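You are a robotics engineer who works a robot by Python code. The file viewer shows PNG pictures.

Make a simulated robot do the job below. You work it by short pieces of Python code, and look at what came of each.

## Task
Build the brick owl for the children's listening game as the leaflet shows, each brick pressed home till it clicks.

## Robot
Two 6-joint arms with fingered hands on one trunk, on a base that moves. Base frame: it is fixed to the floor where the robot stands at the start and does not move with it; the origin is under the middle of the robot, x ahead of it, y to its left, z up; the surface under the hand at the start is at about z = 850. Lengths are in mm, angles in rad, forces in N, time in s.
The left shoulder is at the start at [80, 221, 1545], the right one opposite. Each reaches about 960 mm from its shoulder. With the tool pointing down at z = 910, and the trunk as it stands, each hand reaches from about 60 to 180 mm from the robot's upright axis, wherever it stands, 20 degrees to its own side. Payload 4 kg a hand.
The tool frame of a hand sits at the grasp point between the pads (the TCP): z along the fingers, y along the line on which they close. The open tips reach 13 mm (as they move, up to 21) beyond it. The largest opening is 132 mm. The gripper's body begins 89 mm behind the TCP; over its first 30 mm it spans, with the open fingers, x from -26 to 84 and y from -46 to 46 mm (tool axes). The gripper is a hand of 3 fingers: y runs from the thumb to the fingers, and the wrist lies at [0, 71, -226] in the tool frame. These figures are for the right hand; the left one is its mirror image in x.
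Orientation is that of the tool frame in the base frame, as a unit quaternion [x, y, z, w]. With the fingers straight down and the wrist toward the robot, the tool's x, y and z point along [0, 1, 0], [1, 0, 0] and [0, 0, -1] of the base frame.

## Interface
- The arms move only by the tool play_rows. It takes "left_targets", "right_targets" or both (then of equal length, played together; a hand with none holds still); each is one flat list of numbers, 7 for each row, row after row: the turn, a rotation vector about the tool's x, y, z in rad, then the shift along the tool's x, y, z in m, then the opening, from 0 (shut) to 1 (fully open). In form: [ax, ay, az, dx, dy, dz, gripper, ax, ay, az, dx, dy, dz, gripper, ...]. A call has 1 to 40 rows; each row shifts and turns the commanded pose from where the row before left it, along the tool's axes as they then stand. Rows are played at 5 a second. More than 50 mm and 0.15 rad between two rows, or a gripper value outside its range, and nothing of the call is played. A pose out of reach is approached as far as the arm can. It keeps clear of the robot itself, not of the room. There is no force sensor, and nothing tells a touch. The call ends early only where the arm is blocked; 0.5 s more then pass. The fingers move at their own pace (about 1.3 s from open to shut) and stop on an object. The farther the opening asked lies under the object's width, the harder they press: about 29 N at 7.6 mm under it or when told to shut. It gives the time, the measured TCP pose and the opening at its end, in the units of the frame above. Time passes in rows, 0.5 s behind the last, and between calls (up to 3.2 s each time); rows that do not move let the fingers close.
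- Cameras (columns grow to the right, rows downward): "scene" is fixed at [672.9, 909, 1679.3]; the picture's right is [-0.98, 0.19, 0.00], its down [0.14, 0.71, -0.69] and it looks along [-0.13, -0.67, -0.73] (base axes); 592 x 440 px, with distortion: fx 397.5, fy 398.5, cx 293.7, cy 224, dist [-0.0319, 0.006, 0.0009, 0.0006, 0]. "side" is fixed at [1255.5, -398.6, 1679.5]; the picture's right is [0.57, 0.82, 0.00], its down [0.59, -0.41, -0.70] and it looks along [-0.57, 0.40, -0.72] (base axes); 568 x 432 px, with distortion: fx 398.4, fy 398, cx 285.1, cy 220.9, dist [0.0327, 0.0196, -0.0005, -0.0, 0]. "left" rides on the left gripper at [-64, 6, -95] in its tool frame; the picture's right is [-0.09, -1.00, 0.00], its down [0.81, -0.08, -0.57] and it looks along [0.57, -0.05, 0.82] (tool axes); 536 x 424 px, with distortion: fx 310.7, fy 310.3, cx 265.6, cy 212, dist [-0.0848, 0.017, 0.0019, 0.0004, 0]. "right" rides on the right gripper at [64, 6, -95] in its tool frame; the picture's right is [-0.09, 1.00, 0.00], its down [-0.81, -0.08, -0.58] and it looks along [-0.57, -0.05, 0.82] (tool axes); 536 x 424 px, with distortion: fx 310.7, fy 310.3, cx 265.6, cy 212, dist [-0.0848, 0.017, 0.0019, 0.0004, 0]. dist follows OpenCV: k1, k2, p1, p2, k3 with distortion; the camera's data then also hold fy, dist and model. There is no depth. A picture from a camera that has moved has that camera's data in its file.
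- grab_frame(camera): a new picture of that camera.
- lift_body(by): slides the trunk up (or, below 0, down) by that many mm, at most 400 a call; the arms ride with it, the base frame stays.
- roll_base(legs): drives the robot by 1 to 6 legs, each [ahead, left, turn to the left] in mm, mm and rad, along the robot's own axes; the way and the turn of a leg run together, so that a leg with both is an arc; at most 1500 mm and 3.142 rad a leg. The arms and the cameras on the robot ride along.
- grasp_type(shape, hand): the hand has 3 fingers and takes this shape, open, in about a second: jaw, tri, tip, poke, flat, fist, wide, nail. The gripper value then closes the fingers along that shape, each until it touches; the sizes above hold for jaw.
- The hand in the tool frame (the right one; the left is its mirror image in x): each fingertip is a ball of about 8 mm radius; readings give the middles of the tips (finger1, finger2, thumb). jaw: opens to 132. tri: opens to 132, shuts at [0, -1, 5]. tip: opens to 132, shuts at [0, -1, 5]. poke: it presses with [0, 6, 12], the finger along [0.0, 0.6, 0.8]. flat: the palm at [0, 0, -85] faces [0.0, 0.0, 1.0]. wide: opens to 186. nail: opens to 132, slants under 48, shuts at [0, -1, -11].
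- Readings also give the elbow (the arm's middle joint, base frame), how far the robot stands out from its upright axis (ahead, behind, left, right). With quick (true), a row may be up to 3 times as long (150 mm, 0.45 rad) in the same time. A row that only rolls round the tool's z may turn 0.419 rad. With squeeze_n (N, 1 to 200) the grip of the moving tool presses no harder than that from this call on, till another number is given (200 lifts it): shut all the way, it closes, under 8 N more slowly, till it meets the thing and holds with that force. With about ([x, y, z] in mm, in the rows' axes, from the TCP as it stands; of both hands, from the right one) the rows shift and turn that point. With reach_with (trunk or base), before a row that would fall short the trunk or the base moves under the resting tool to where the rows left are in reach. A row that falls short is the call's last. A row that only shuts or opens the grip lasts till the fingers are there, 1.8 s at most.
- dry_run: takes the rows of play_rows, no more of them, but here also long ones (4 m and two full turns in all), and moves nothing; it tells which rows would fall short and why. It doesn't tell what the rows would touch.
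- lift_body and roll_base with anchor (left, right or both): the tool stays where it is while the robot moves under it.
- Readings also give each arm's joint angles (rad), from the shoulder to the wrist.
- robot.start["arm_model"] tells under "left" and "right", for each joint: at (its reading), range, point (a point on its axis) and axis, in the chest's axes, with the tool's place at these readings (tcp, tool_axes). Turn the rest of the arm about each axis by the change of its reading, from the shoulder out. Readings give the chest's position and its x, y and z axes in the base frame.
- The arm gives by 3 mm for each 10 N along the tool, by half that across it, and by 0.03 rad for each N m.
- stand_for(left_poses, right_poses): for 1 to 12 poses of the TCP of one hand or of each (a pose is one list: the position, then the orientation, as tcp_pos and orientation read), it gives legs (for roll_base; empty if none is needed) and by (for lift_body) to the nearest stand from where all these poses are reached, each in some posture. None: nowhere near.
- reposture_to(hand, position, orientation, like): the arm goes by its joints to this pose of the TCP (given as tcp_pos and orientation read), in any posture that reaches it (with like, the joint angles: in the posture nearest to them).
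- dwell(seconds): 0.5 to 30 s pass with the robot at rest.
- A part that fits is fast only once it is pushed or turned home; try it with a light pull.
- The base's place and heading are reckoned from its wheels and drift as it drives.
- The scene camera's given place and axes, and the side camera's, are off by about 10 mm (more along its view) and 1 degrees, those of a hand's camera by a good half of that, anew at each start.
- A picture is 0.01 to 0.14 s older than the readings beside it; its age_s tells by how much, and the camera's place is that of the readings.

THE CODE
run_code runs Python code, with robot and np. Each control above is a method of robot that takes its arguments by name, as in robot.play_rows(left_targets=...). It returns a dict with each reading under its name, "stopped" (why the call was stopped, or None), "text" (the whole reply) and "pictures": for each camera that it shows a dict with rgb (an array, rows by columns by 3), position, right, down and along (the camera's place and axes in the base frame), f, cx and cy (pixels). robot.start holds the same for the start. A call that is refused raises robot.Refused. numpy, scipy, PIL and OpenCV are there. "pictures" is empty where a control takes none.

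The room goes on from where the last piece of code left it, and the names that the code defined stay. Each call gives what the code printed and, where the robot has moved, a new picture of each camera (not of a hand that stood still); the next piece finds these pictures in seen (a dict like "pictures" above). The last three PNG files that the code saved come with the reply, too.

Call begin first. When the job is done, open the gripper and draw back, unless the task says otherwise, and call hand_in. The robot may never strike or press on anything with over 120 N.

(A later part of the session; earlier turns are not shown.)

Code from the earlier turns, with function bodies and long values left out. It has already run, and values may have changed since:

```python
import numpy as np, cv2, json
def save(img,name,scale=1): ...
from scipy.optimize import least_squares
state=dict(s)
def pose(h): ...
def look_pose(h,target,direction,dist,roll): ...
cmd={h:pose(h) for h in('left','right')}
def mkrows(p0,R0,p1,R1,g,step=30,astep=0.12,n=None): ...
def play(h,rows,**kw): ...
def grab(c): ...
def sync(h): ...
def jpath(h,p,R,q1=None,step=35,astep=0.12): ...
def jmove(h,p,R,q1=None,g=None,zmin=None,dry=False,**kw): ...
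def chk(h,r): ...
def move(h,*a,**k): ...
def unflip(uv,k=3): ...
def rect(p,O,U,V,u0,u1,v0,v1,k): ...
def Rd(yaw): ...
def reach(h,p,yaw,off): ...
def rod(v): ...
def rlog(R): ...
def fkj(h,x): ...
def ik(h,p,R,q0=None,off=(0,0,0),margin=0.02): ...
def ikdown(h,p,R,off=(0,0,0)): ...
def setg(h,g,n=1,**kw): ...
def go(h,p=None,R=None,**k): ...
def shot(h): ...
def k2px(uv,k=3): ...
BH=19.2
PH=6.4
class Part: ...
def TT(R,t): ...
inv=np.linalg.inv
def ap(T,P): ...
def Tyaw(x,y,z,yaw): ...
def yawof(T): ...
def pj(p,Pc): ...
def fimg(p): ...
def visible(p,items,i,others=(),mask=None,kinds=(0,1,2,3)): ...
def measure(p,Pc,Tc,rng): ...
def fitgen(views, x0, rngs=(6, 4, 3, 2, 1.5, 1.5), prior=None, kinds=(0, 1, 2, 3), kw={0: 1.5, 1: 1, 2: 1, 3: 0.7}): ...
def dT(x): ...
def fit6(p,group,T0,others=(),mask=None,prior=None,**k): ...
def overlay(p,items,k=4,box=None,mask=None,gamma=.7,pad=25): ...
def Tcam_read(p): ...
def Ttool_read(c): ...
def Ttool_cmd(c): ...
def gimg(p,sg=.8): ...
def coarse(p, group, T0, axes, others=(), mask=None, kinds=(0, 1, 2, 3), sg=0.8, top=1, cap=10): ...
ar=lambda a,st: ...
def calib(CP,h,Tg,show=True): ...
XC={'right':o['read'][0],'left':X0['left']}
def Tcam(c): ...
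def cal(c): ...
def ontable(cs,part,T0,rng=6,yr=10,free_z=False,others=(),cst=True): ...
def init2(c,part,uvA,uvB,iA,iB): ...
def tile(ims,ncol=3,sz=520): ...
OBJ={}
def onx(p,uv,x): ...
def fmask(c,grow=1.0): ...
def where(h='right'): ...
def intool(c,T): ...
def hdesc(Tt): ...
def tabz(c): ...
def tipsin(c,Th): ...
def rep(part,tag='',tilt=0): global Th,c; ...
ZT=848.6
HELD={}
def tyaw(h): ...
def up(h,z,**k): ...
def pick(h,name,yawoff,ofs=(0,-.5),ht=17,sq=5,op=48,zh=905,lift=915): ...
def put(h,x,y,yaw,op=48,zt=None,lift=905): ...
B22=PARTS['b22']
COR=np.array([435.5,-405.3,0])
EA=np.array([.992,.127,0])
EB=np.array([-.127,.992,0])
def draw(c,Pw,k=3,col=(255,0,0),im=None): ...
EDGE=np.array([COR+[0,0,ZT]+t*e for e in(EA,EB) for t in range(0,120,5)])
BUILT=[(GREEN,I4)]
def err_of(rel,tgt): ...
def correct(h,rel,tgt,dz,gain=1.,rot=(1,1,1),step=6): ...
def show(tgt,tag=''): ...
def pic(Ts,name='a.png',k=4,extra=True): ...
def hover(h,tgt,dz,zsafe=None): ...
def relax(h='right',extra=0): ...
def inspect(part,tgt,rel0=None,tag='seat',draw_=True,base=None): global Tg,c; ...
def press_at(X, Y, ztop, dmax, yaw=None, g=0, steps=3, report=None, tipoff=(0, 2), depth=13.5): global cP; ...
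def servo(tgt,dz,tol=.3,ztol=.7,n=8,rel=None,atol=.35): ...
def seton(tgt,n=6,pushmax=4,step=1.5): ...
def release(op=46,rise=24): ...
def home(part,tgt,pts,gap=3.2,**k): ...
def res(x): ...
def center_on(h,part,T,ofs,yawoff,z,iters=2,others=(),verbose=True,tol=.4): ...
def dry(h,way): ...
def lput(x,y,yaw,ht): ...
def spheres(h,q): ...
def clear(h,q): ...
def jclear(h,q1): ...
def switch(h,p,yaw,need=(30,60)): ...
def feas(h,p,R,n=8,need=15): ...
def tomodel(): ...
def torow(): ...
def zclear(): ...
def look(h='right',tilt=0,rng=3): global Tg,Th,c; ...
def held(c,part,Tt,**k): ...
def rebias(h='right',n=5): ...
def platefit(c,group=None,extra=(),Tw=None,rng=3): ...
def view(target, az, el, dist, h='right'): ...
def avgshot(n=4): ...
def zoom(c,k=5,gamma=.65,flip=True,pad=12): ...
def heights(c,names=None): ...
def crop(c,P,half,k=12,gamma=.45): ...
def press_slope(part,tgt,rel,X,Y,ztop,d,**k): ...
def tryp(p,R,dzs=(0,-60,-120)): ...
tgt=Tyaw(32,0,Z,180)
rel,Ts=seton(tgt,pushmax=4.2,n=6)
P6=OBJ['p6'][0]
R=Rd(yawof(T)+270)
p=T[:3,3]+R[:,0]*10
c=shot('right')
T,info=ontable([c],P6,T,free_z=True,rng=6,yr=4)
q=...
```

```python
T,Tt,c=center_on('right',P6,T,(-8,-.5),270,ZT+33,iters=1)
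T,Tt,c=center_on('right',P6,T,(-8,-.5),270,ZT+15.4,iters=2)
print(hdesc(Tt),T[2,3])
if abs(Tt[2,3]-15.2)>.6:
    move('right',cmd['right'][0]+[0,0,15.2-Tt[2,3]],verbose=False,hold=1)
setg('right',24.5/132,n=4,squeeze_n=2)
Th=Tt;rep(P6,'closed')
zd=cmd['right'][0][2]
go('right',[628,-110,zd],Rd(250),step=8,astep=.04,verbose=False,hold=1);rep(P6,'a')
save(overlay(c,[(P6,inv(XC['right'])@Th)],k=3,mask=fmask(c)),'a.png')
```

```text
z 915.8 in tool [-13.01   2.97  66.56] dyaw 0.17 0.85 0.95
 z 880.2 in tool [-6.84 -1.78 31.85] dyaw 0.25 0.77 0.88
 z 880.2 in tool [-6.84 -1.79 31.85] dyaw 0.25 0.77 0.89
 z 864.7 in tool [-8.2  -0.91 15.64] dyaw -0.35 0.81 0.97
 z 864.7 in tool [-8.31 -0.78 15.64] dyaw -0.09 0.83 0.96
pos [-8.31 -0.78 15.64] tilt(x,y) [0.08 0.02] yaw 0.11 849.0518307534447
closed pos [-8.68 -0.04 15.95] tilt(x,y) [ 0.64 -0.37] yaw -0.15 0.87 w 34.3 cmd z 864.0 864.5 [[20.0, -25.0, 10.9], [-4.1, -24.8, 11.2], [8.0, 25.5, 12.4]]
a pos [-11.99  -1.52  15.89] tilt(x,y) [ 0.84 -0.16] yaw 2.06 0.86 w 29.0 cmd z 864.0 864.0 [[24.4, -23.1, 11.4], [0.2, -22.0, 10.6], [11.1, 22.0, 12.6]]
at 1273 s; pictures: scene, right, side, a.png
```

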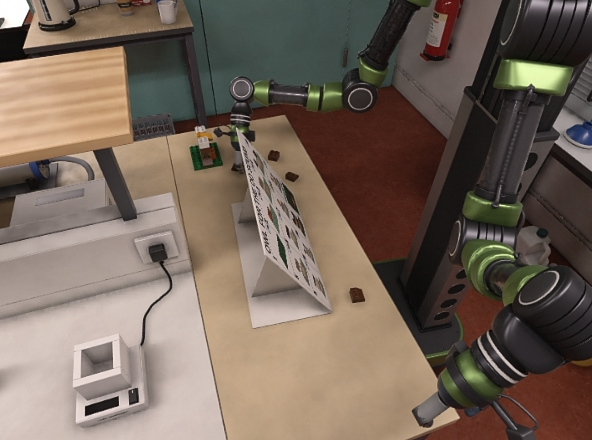

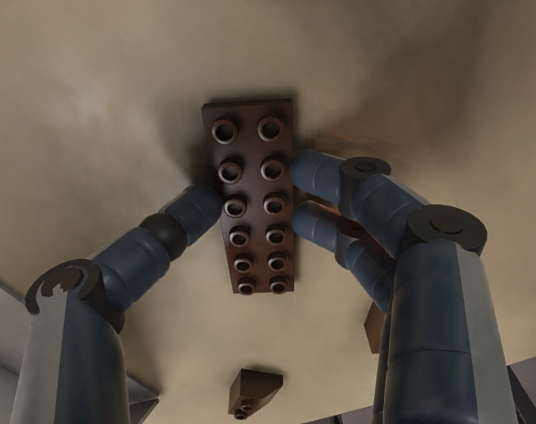

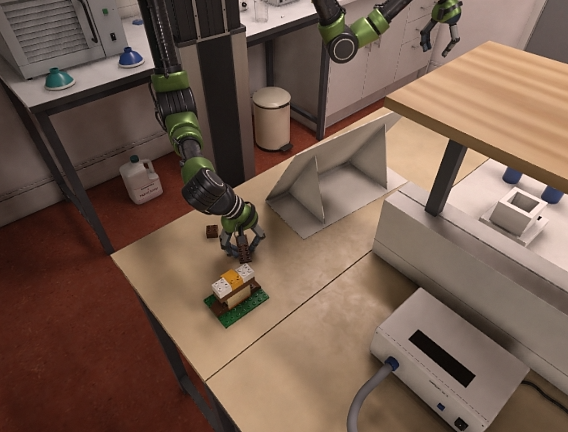

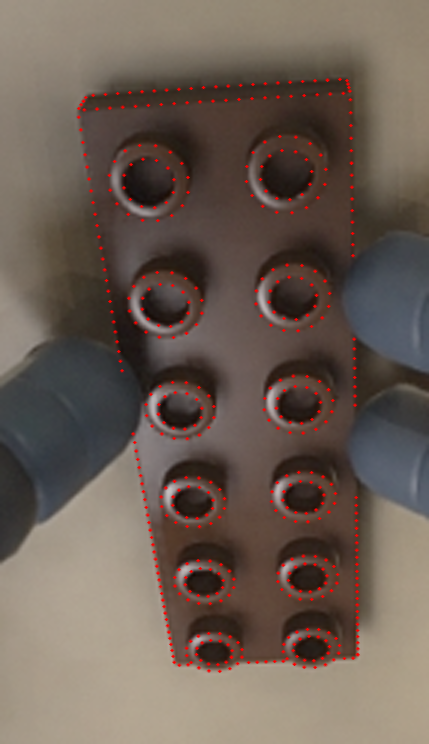

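```python
for P,yw in [([636,-200],228),([612,-280],192),([545,-315],168),([485,-345],150)]:
    go('right',[P[0],P[1],zd],Rd(yw),step=8,astep=.05,verbose=False,hold=1);rep(P6,str(P))
    assert abs(Th[0,3]+12)<12 and abs(Th[1,3])<5 and abs(Th[2,3]-15.5)<2.5
im=draw(c,EDGE);save(im,'a.png')
```

```text
[636, -200] pos [-11.98  -1.39  15.54] tilt(x,y) [ 0.35 -0.42] yaw 1.22 0.83 w 29.0 cmd z 864.0 863.5 [[24.1, -23.4, 10.7], [-0.0, -21.9, 10.2], [11.5, 21.9, 12.3]]
[612, -280] pos [-12.04  -1.21  15.68] tilt(x,y) [ 0.36 -0.55] yaw 0.81 0.89 w 29.1 cmd z 864.0 864.8 [[24.0, -23.4, 10.8], [-0.1, -21.7, 10.3], [11.8, 21.9, 12.5]]
[545, -315] pos [-12.27  -1.33  15.7 ] tilt(x,y) [ 0.34 -0.59] yaw 0.34 0.92 w 29.0 cmd z 864.0 864.4 [[24.4, -22.6, 10.7], [-0.1, -21.8, 10.3], [12.2, 21.7, 12.5]]
[485, -345] pos [-12.52  -1.3   15.66] tilt(x,y) [ 0.34 -1.02] yaw -0.15 0.84 w 29.2 cmd z 864.0 863.5 [[24.5, -22.9, 10.5], [0.0, -21.9, 10.1], [12.6, 21.5, 12.6]]
at 1285 s; pictures: scene, right, side, a.png
```

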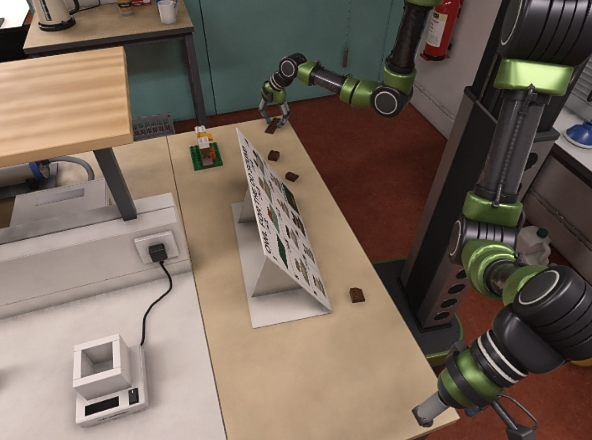

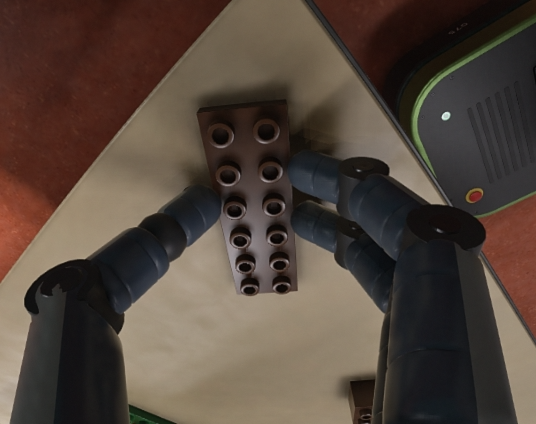

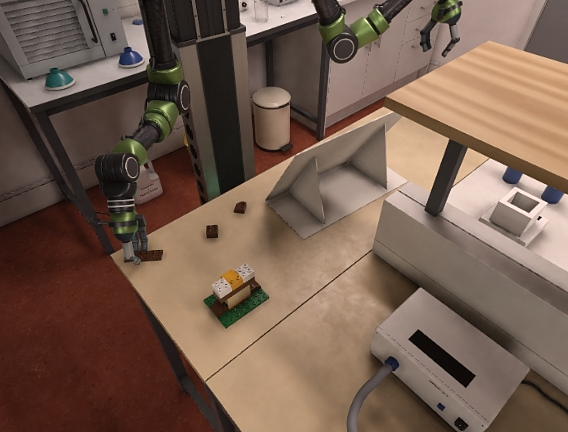

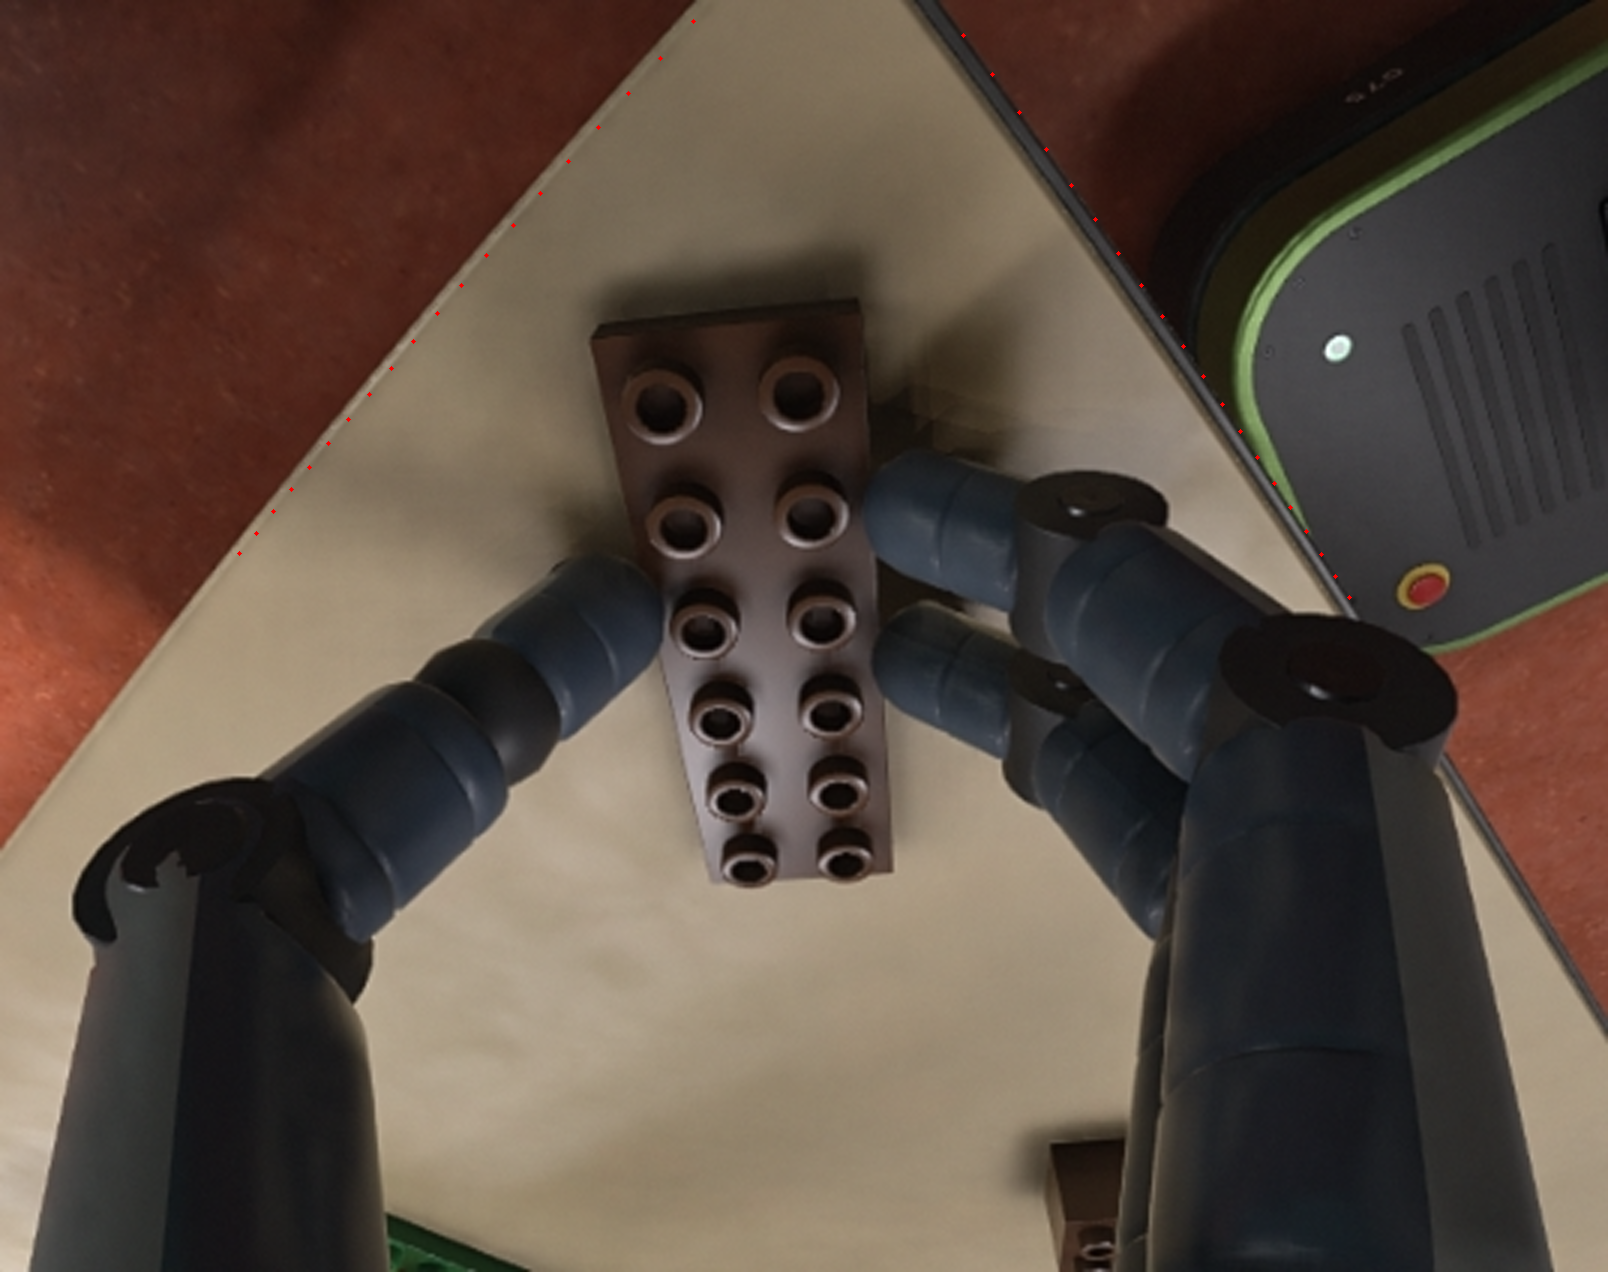

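```python
def planept(c,uv,Tp):
    # pixel -> point on plane z=0 of frame Tp (tool frame)
    X=XC['right'];Tc=inv(X)@Tp
    r=least_squares(lambda x:pj(c,ap(Tc,[[x[0],x[1],0]]))[0]-uv,[0,0]);return r.x
def edges(c,Tp,La,Lb,k=3):
    A=np.array([planept(c,(np.array(u)+.5)/k-.5,Tp) for u in La]);B=np.array([planept(c,(np.array(u)+.5)/k-.5,Tp) for u in Lb])
    da=(A[-1]-A[0])/np.linalg.norm(A[-1]-A[0]);db=(B[-1]-B[0])/np.linalg.norm(B[-1]-B[0])
    s=np.linalg.solve(np.c_[da,-db],B[0]-A[0]);return A[0]+s[0]*da,da,db
Tp=Th.copy()
co,da,db=edges(c,Tp,[(712,0),(232,556)],[(903,0),(1338,612)])
print(co,da,db,np.degrees(np.arccos(da@db)))
W=Ttool_read(c)@Tp;print(ap(W,[[co[0],co[1],0]]),W[:3,:2]@da,W[:3,:2]@db)
```

```text
[ 89.15 -14.56] [-0.6  0.8] [-0.8 -0.6] 90.4341230077049
[[ 438.1  -405.06  847.37]] [ 0.99  0.12 -0.  ] [-0.13  0.99  0.01]
at 1285 s; pictures: none, as the robot has not moved
```

```python
COR=np.array([438.1,-405.1,ZT]);DG=(EA+EB)/np.linalg.norm(EA+EB)
EDGE=np.vstack([COR+EA*t for t in range(0,120,5)]+[COR+EB*t for t in range(0,120,5)])
R=Rd(143)
for d in (50,20):
    p=COR+DG*d-R@np.array([Th[0,3],Th[1,3],0]);p[2]=zd
    go('right',p,R,step=6,astep=.04,verbose=False,hold=2);rep(P6,str(d))
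W=Ttool_read(c)@Th;print(W[:3,3],(W[:3,3]-COR)@DG,(W[:3,3]-COR)@np.array([-DG[1],DG[0],0]))
save(draw(c,EDGE),'a.png')
```

```text
50 pos [-12.69  -1.13  15.42] tilt(x,y) [ 0.54 -0.64] yaw -0.28 0.85 w 29.3 cmd z 864.0 864.0 [[24.6, -22.7, 10.5], [0.1, -21.6, 10.0], [12.8, 21.8, 12.3]]
20 pos [-12.89  -1.28  15.32] tilt(x,y) [ 1.06 -0.43] yaw 0.54 0.83 w 29.3 cmd z 864.0 864.0 [[24.9, -23.4, 10.5], [0.5, -21.8, 10.0], [12.6, 21.8, 12.2]]
[ 452.03 -387.81  848.69] 22.199733279323695 -0.44090146040052997
at 1289 s; pictures: scene, right, side, a.png
```

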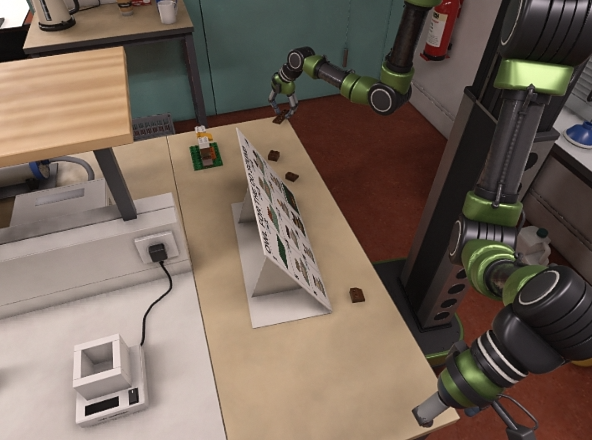

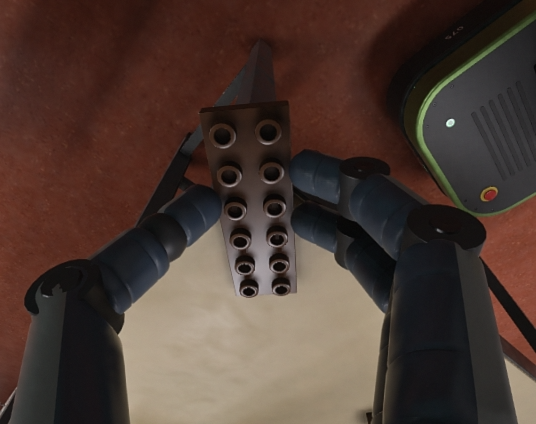

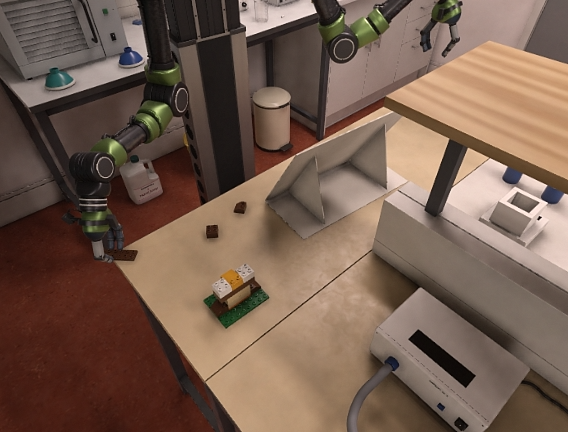

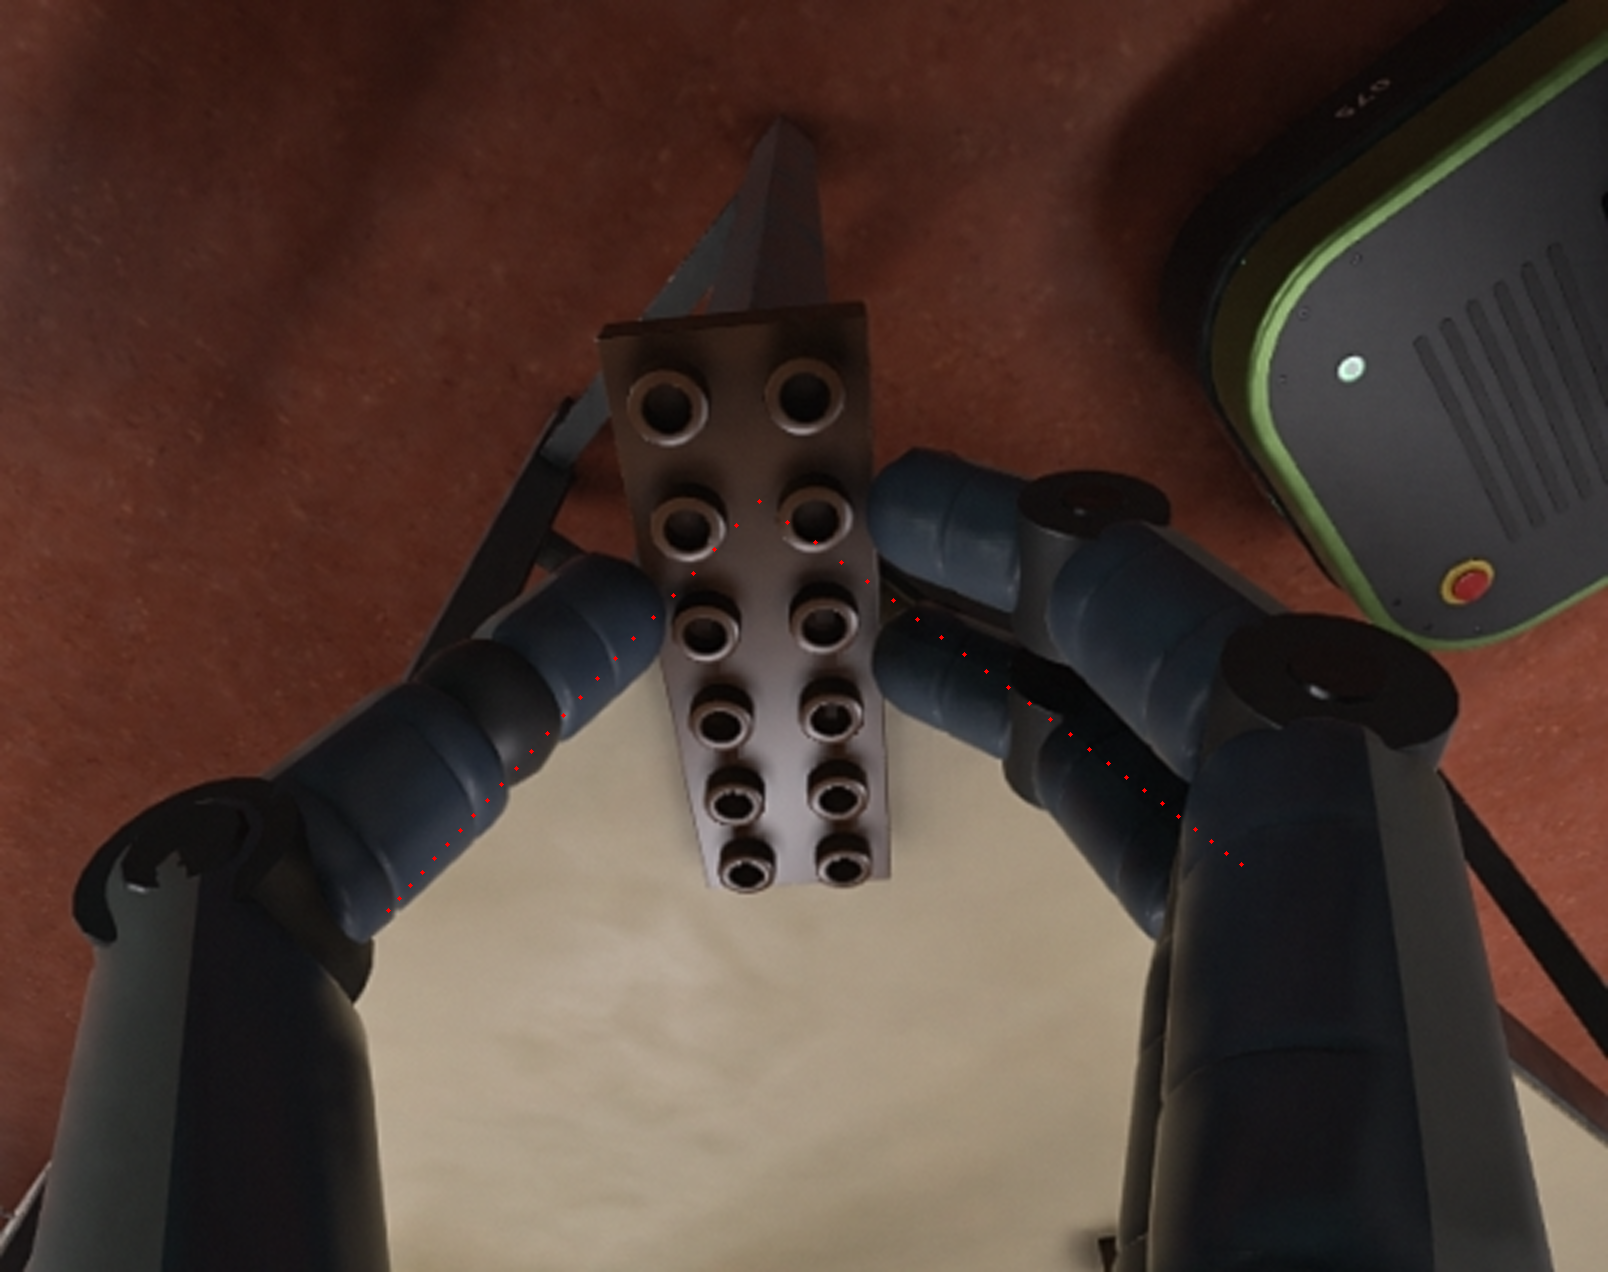

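```python
go('right',cmd['right'][0]-DG*5,step=3,verbose=False,hold=2);rep(P6,'out')
setg('right',50/132,n=2);rep(P6,'open')
W=Ttool_read(c)@Th;print('d',(W[:3,3]-COR)@DG,(W[:3,3]-COR)@np.array([-DG[1],DG[0],0]))
R=cmd['right'][1]
go('right',cmd['right'][0]+R@np.array([Th[0,3]+20,Th[1,3]+.5,0]),step=4,verbose=False,hold=1);Th[0,3]=-20;Th[1,3]=-.5;rep(P6,'shift')
dz=Th[2,3]-8.3
go('right',cmd['right'][0]-[0,0,dz],step=3,verbose=False,hold=2);Th[2,3]-=dz;rep(P6,'low')
print('tips d',[(round((t-COR)@DG,1),round((t-COR)@np.array([-DG[1],DG[0],0]),1),round(t[2]-ZT,1)) for t in ap(Ttool_read(c),c['tips'])])
save(draw(c,EDGE),'a.png')
```

```text
out pos [-12.8   -1.26  15.39] tilt(x,y) [ 1.12 -0.41] yaw 0.50 0.87 w 29.3 cmd z 864.0 862.6 [[24.8, -23.4, 10.6], [0.4, -21.7, 10.0], [12.5, 21.9, 12.3]]
open pos [-12.96  -0.98  14.22] tilt(x,y) [ 0.49 -0.31] yaw 0.70 0.82 w 50.1 cmd z 864.0 863.7 [[24.9, -32.8, 9.2], [2.1, -33.7, 9.6], [12.3, 32.6, 10.6]]
d 14.497019370607331 -0.3861264019327844
shift pos [-19.48  -0.88  14.54] tilt(x,y) [ 0.61 -0.63] yaw 0.63 0.86 w 50.1 cmd z 864.0 863.0 [[31.3, -32.7, 9.4], [8.6, -33.6, 9.8], [18.8, 32.7, 11.2]]
low pos [-19.05  -0.63   7.75] tilt(x,y) [ 0.57 -0.78] yaw 0.68 0.83 w 50.1 cmd z 857.8 856.0 [[31.0, -32.4, 2.5], [8.2, -33.3, 2.9], [18.4, 33.0, 4.5]]
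tips d [(np.float64(-16.0), np.float64(31.6), np.float64(2.2)), (np.float64(6.8), np.float64(32.6), np.float64(2.8)), (np.float64(-3.0), np.float64(-33.8), np.float64(3.6))]
at 1293 s; pictures: scene, right, side, a.png
```

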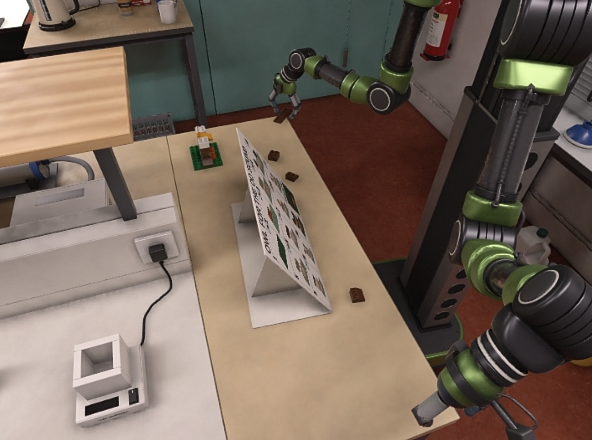

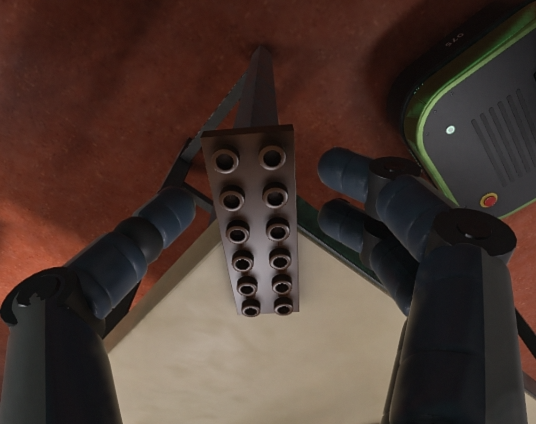

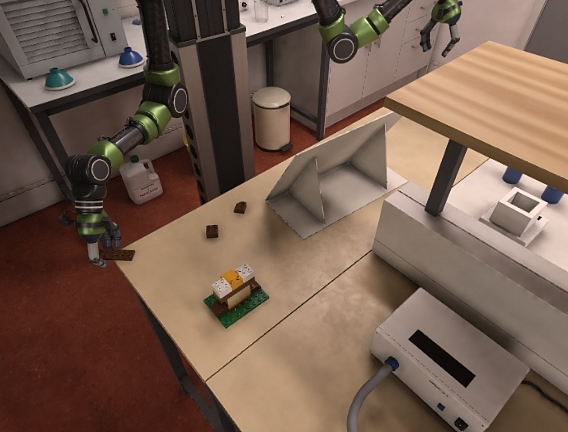

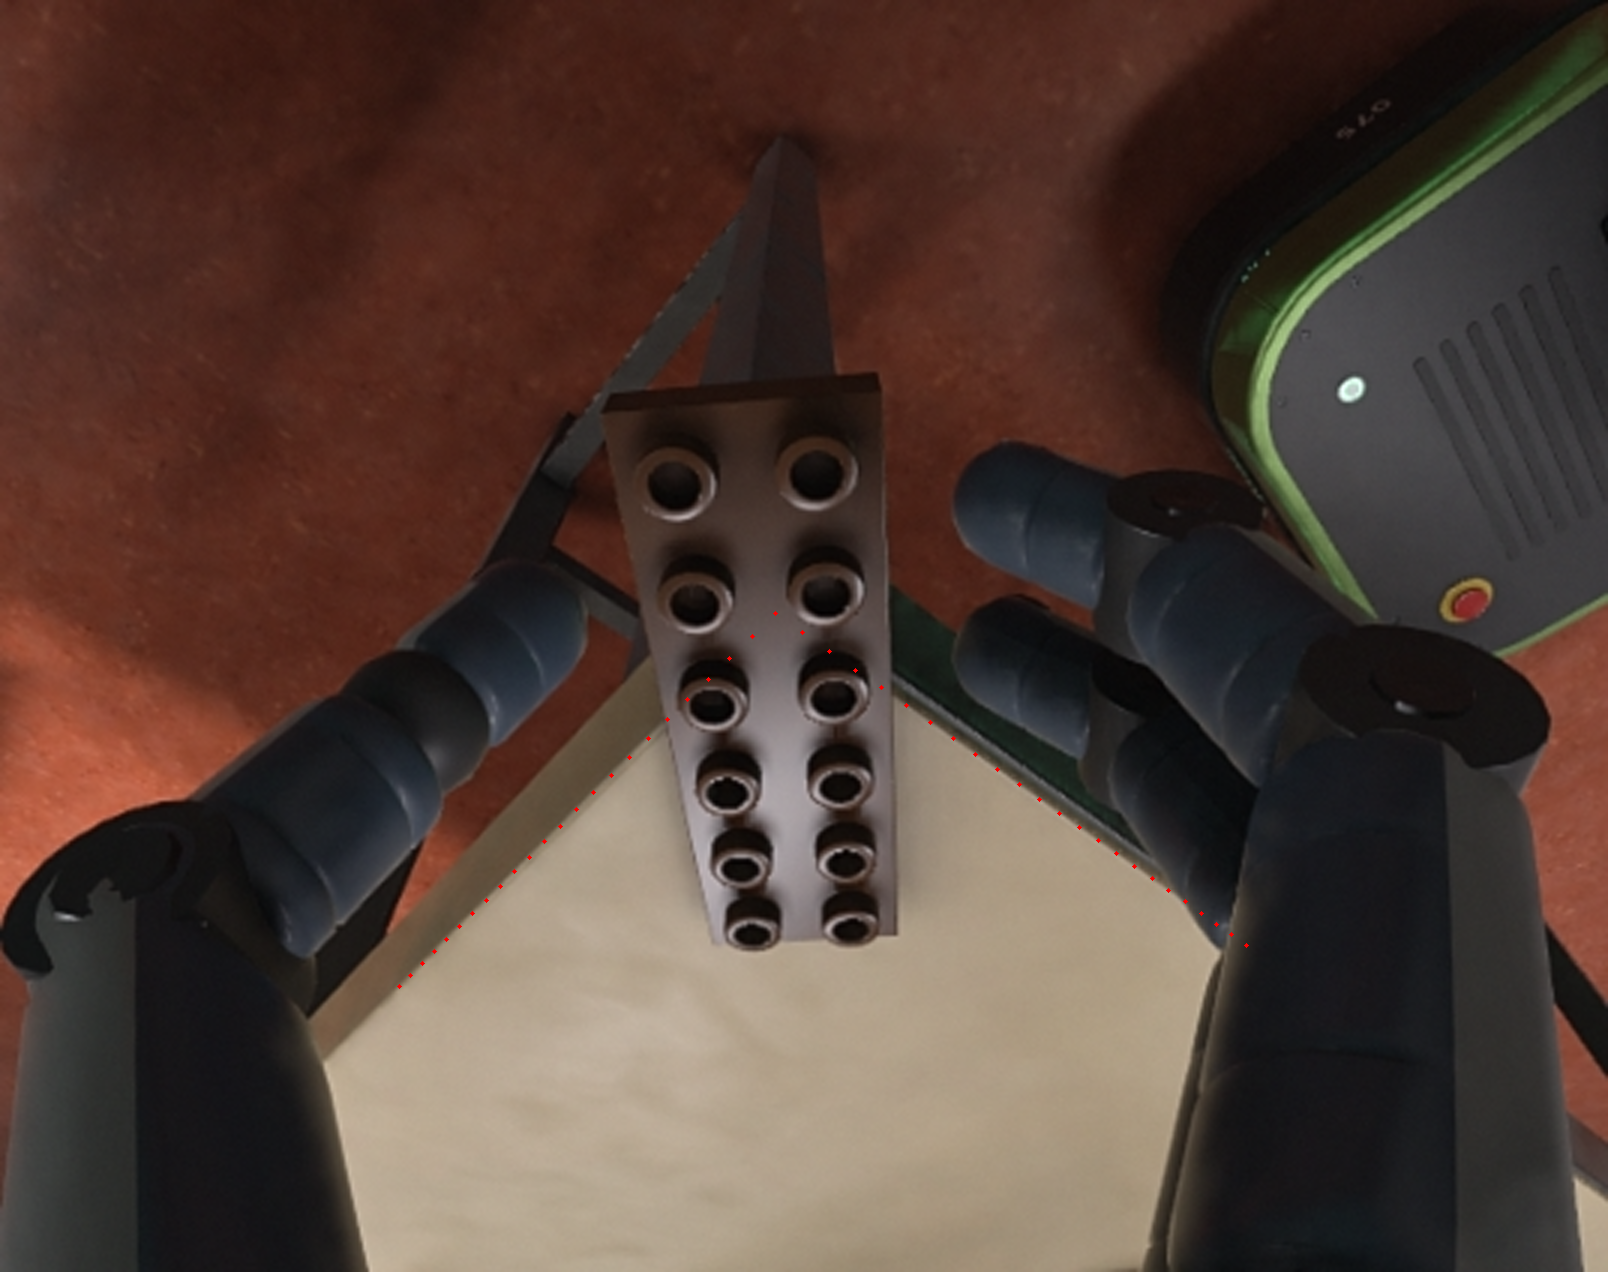

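```python
setg('right',0,n=6,squeeze_n=5);rep(P6,'closed',tilt=4)
setg('right',0,n=3);rep(P6,'closed2')
go('right',cmd['right'][0]+[0,0,3],step=2,verbose=False,hold=1);rep(P6,'+3',tilt=2)
save(overlay(c,[(P6,inv(XC['right'])@Th)],k=3,mask=fmask(c)),'a.png')
```

```text
closed pos [-19.16  -0.47   7.34] tilt(x,y) [1.87 0.22] yaw -1.93 0.85 w 28.5 cmd z 857.8 855.8 [[30.1, -22.7, 2.3], [6.5, -22.7, 3.0], [19.6, 22.0, 3.8]]
closed2 pos [-19.12  -0.45   7.3 ] tilt(x,y) [1.84 0.2 ] yaw -1.93 0.84 w 28.5 cmd z 857.8 855.8 [[30.0, -22.7, 2.3], [6.5, -22.7, 2.9], [19.6, 22.0, 3.7]]
+3 pos [-19.16  -0.47   7.43] tilt(x,y) [1.64 0.3 ] yaw -1.91 0.82 w 28.5 cmd z 860.8 859.5 [[30.1, -22.7, 2.3], [6.5, -22.7, 3.1], [19.6, 22.0, 3.8]]
at 1296 s; pictures: scene, right, side, a.png
```

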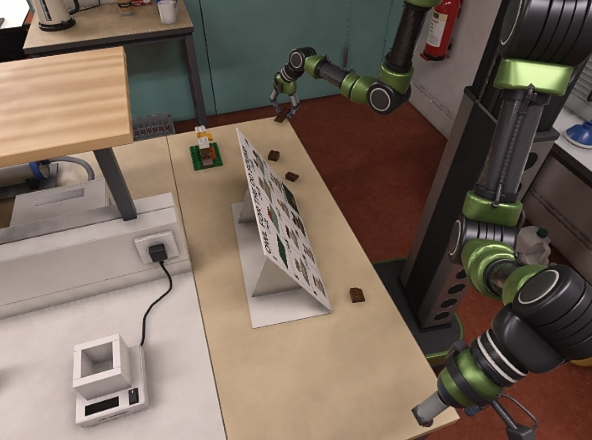

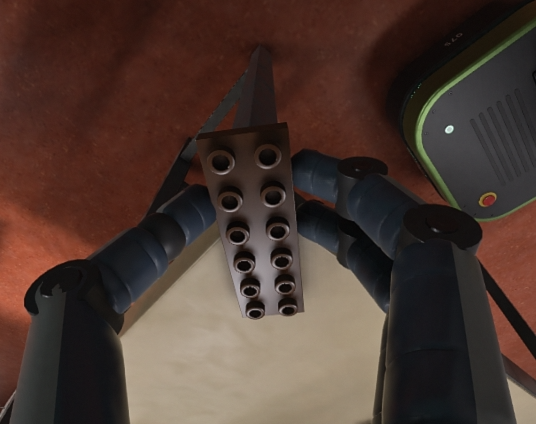

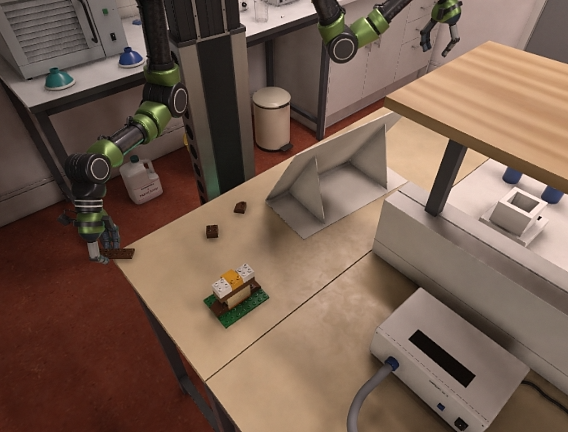

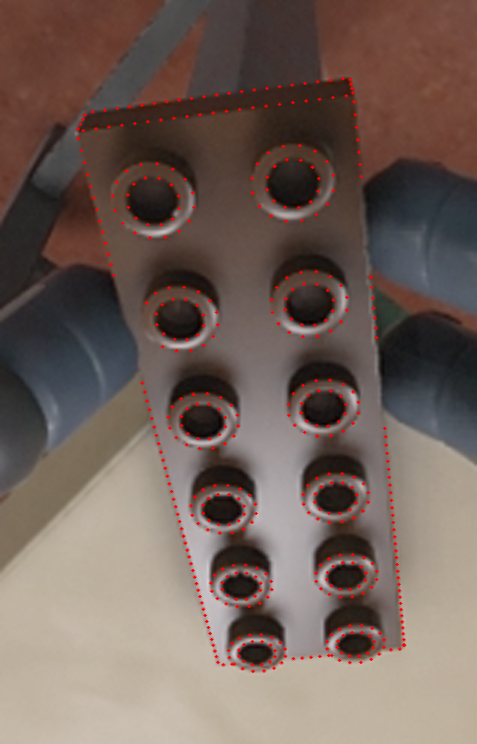

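```python
go('right',cmd['right'][0]+[0,0,12],step=4,verbose=False,hold=1);rep(P6,'+15')
go('right',cmd['right'][0]+DG*70+[0,0,5],Rd(152),step=12,astep=.06,verbose=False,hold=1);rep(P6,'in')
assert abs(Th[2,3]-7.4)<1.5
go('right',[600,-290,900],Rd(178),step=15,astep=.06,verbose=False,hold=1);rep(P6,'mid')
assert abs(Th[2,3]-7.4)<1.5
HELD['right']=('p6',Th)
tgt=Tyaw(0,0,2*PH+4*BH,180)
hover('right',tgt,22,zsafe=985)
rel,Ts=show(tgt);pic(Ts,k=3)
```

```text
+15 pos [-19.16  -0.51   7.45] tilt(x,y) [1.6  0.45] yaw -1.88 0.8 w 28.5 cmd z 872.8 869.9 [[30.1, -22.7, 2.4], [6.5, -22.7, 3.1], [19.6, 22.0, 3.7]]
in pos [-19.09  -0.63   7.36] tilt(x,y) [1.53 0.85] yaw -1.75 0.84 w 28.5 cmd z 877.8 875.8 [[30.1, -22.7, 2.4], [6.5, -22.8, 3.2], [19.5, 21.9, 3.4]]
mid pos [-19.03  -0.52   7.32] tilt(x,y) [1.43 0.4 ] yaw -1.79 0.91 w 28.5 cmd z 900.0 899.1 [[30.0, -22.7, 2.1], [6.5, -22.7, 3.0], [19.4, 22.0, 3.5]]
 err [ 0.    0.26 19.52] deg [-0.91 -1.39 -0.41] inl 0.9 0.92 n 947 w 27.8 inhand [-18.67  -0.85   7.12] push -2.6
at 1307 s; pictures: scene, right, side, a.png
```

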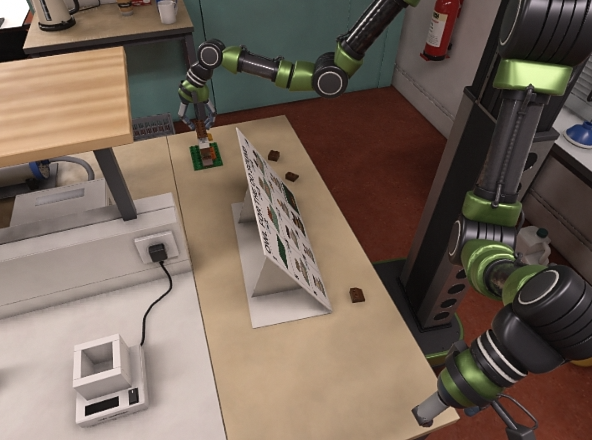

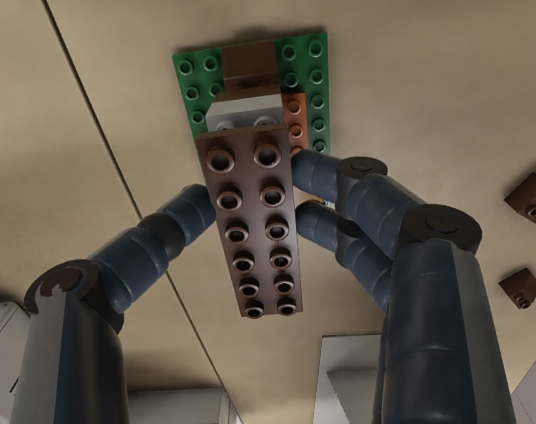

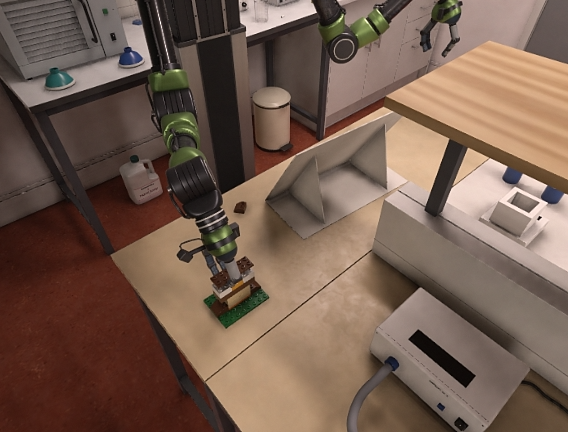

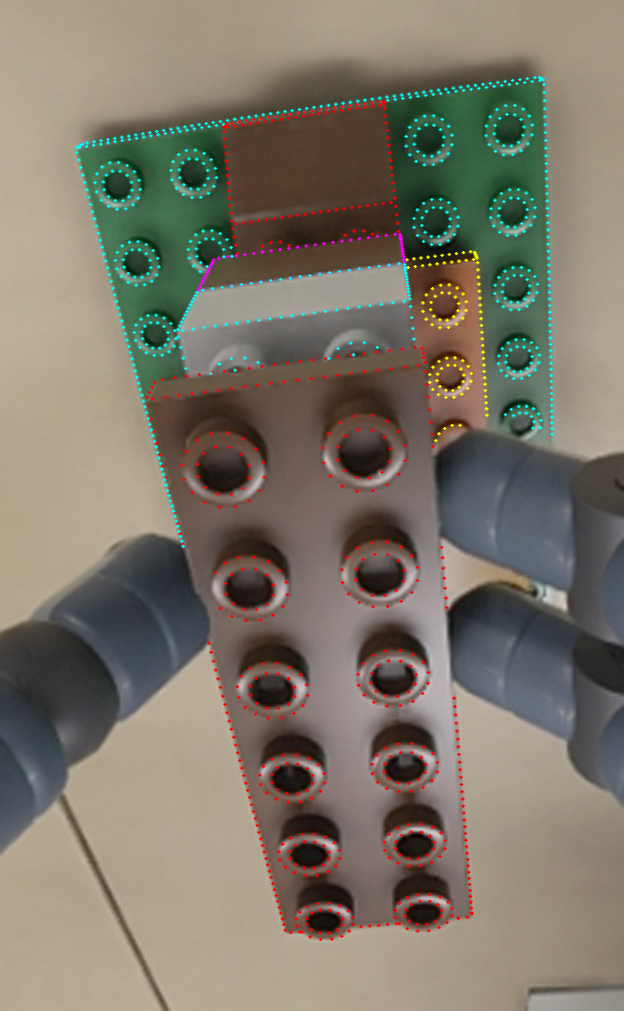

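```python
rebias();rel,Ts=show(tgt)
aim=Tyaw(0.3,-.15,2*PH+4*BH,180)
correct('right',rel,aim,12,rot=(.9,.8,1));rel,Ts=show(tgt)
correct('right',rel,aim,8.5,rot=(.7,.6,1));rel,Ts=show(tgt)
rel,Ts=servo(aim,6.4,rel=rel,tol=.35,n=6,atol=.3)
pic(Ts,k=3)
```

```text
bias [ 0.65  0.68 -0.9 ]
 err [ 0.34 -0.62 23.42] deg [-0.77 -1.47 -0.53] inl 0.91 0.9 n 958 w 27.8 inhand [-18.84  -0.83   7.32] push 0.7
 err [-0.11 -0.13 13.  ] deg [-0.53 -0.54  0.13] inl 0.92 0.93 n 910 w 27.8 inhand [-18.95  -0.87   7.44] push 1.8
 err [0.5  0.13 7.4 ] deg [ 0.13 -0.11  0.21] inl 0.91 0.92 n 926 w 27.8 inhand [-18.93  -0.9    7.41] push -0.1
servo err [0.01 0.27 7.22] deg [ 0.09 -0.08  0.2 ] inl 0.91 0.92 n 926 w 27.8 inhand [-18.84  -0.89   7.32] push 0.6
servo err [-0.56 -0.31  6.35] deg [ 0.14 -0.05  0.15] inl 0.92 0.91 n 938 w 27.8 inhand [-18.81  -0.88   7.28] push 0.2
servo err [-0.58 -0.16  6.22] deg [ 0.13 -0.04  0.15] inl 0.92 0.92 n 925 w 27.8 inhand [-18.8   -0.87   7.27] push 0.1
servo err [ 0.11 -0.38  5.53] deg [ 0.11 -0.04  0.11] inl 0.93 0.91 n 958 w 27.8 inhand [-18.77  -0.87   7.24] push -0.4
servo err [ 0.15 -0.24  5.72] deg [ 0.11 -0.04  0.15] inl 0.92 0.92 n 936 w 27.8 inhand [-18.77  -0.88   7.24] push -1.2
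at 1314 s; pictures: scene, right, side, a.png
```

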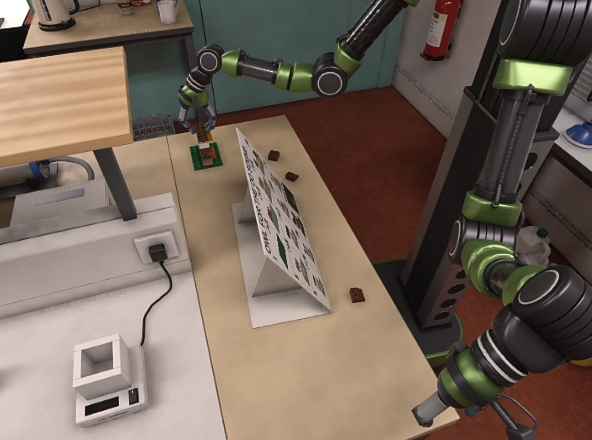

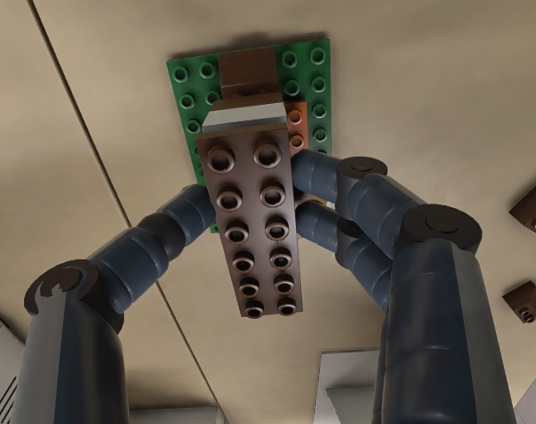

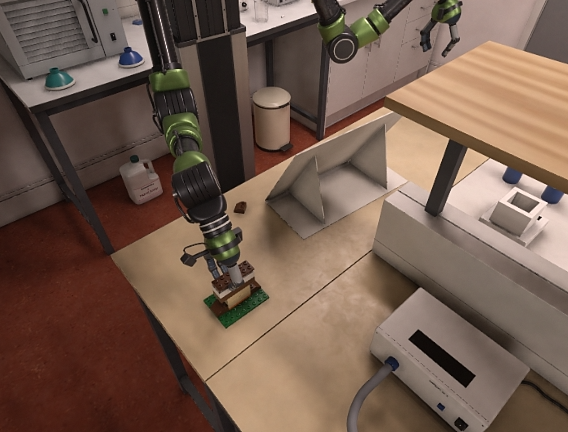

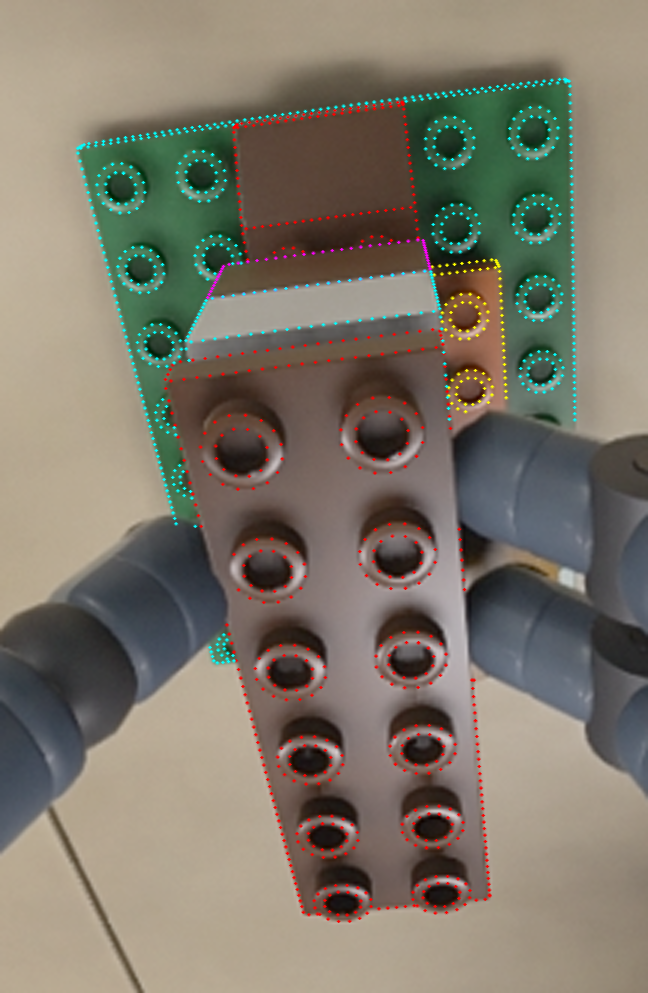

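```python
for i in range(4):
    move('right',cmd['right'][0]-[0,0,1.2],verbose=False,hold=1);rel,Ts=show(tgt,'set')
    if rel[2,3]-tgt[2,3]<3.5:break
print(tipsin(c,Th))
pic(Ts,k=3)
```

```text
set err [ 0.3  -0.37  5.9 ] deg [ 0.15 -0.04  0.15] inl 0.92 0.92 n 934 w 27.8 inhand [-18.76  -0.87   7.23] push 0.1
set err [1.37 0.41 4.38] deg [ 0.1  -0.1   0.15] inl 0.93 0.91 n 936 w 27.8 inhand [-18.76  -0.88   7.19] push 1.1
set err [0.9  0.39 4.18] deg [ 0.04 -0.37  0.14] inl 0.92 0.91 n 930 w 27.8 inhand [-18.66  -0.86   6.81] push 1.9
set err [1.37 0.32 4.18] deg [ 0.03 -0.47  0.16] inl 0.9 0.91 n 931 w 27.8 inhand [-18.8   -0.88   6.52] push 2.8
[[ 29.9  -22.85   1.48]
 [  6.36 -23.03   2.22]
 [ 19.19  21.96   3.24]]
at 1316 s; pictures: scene, side, a.png
```

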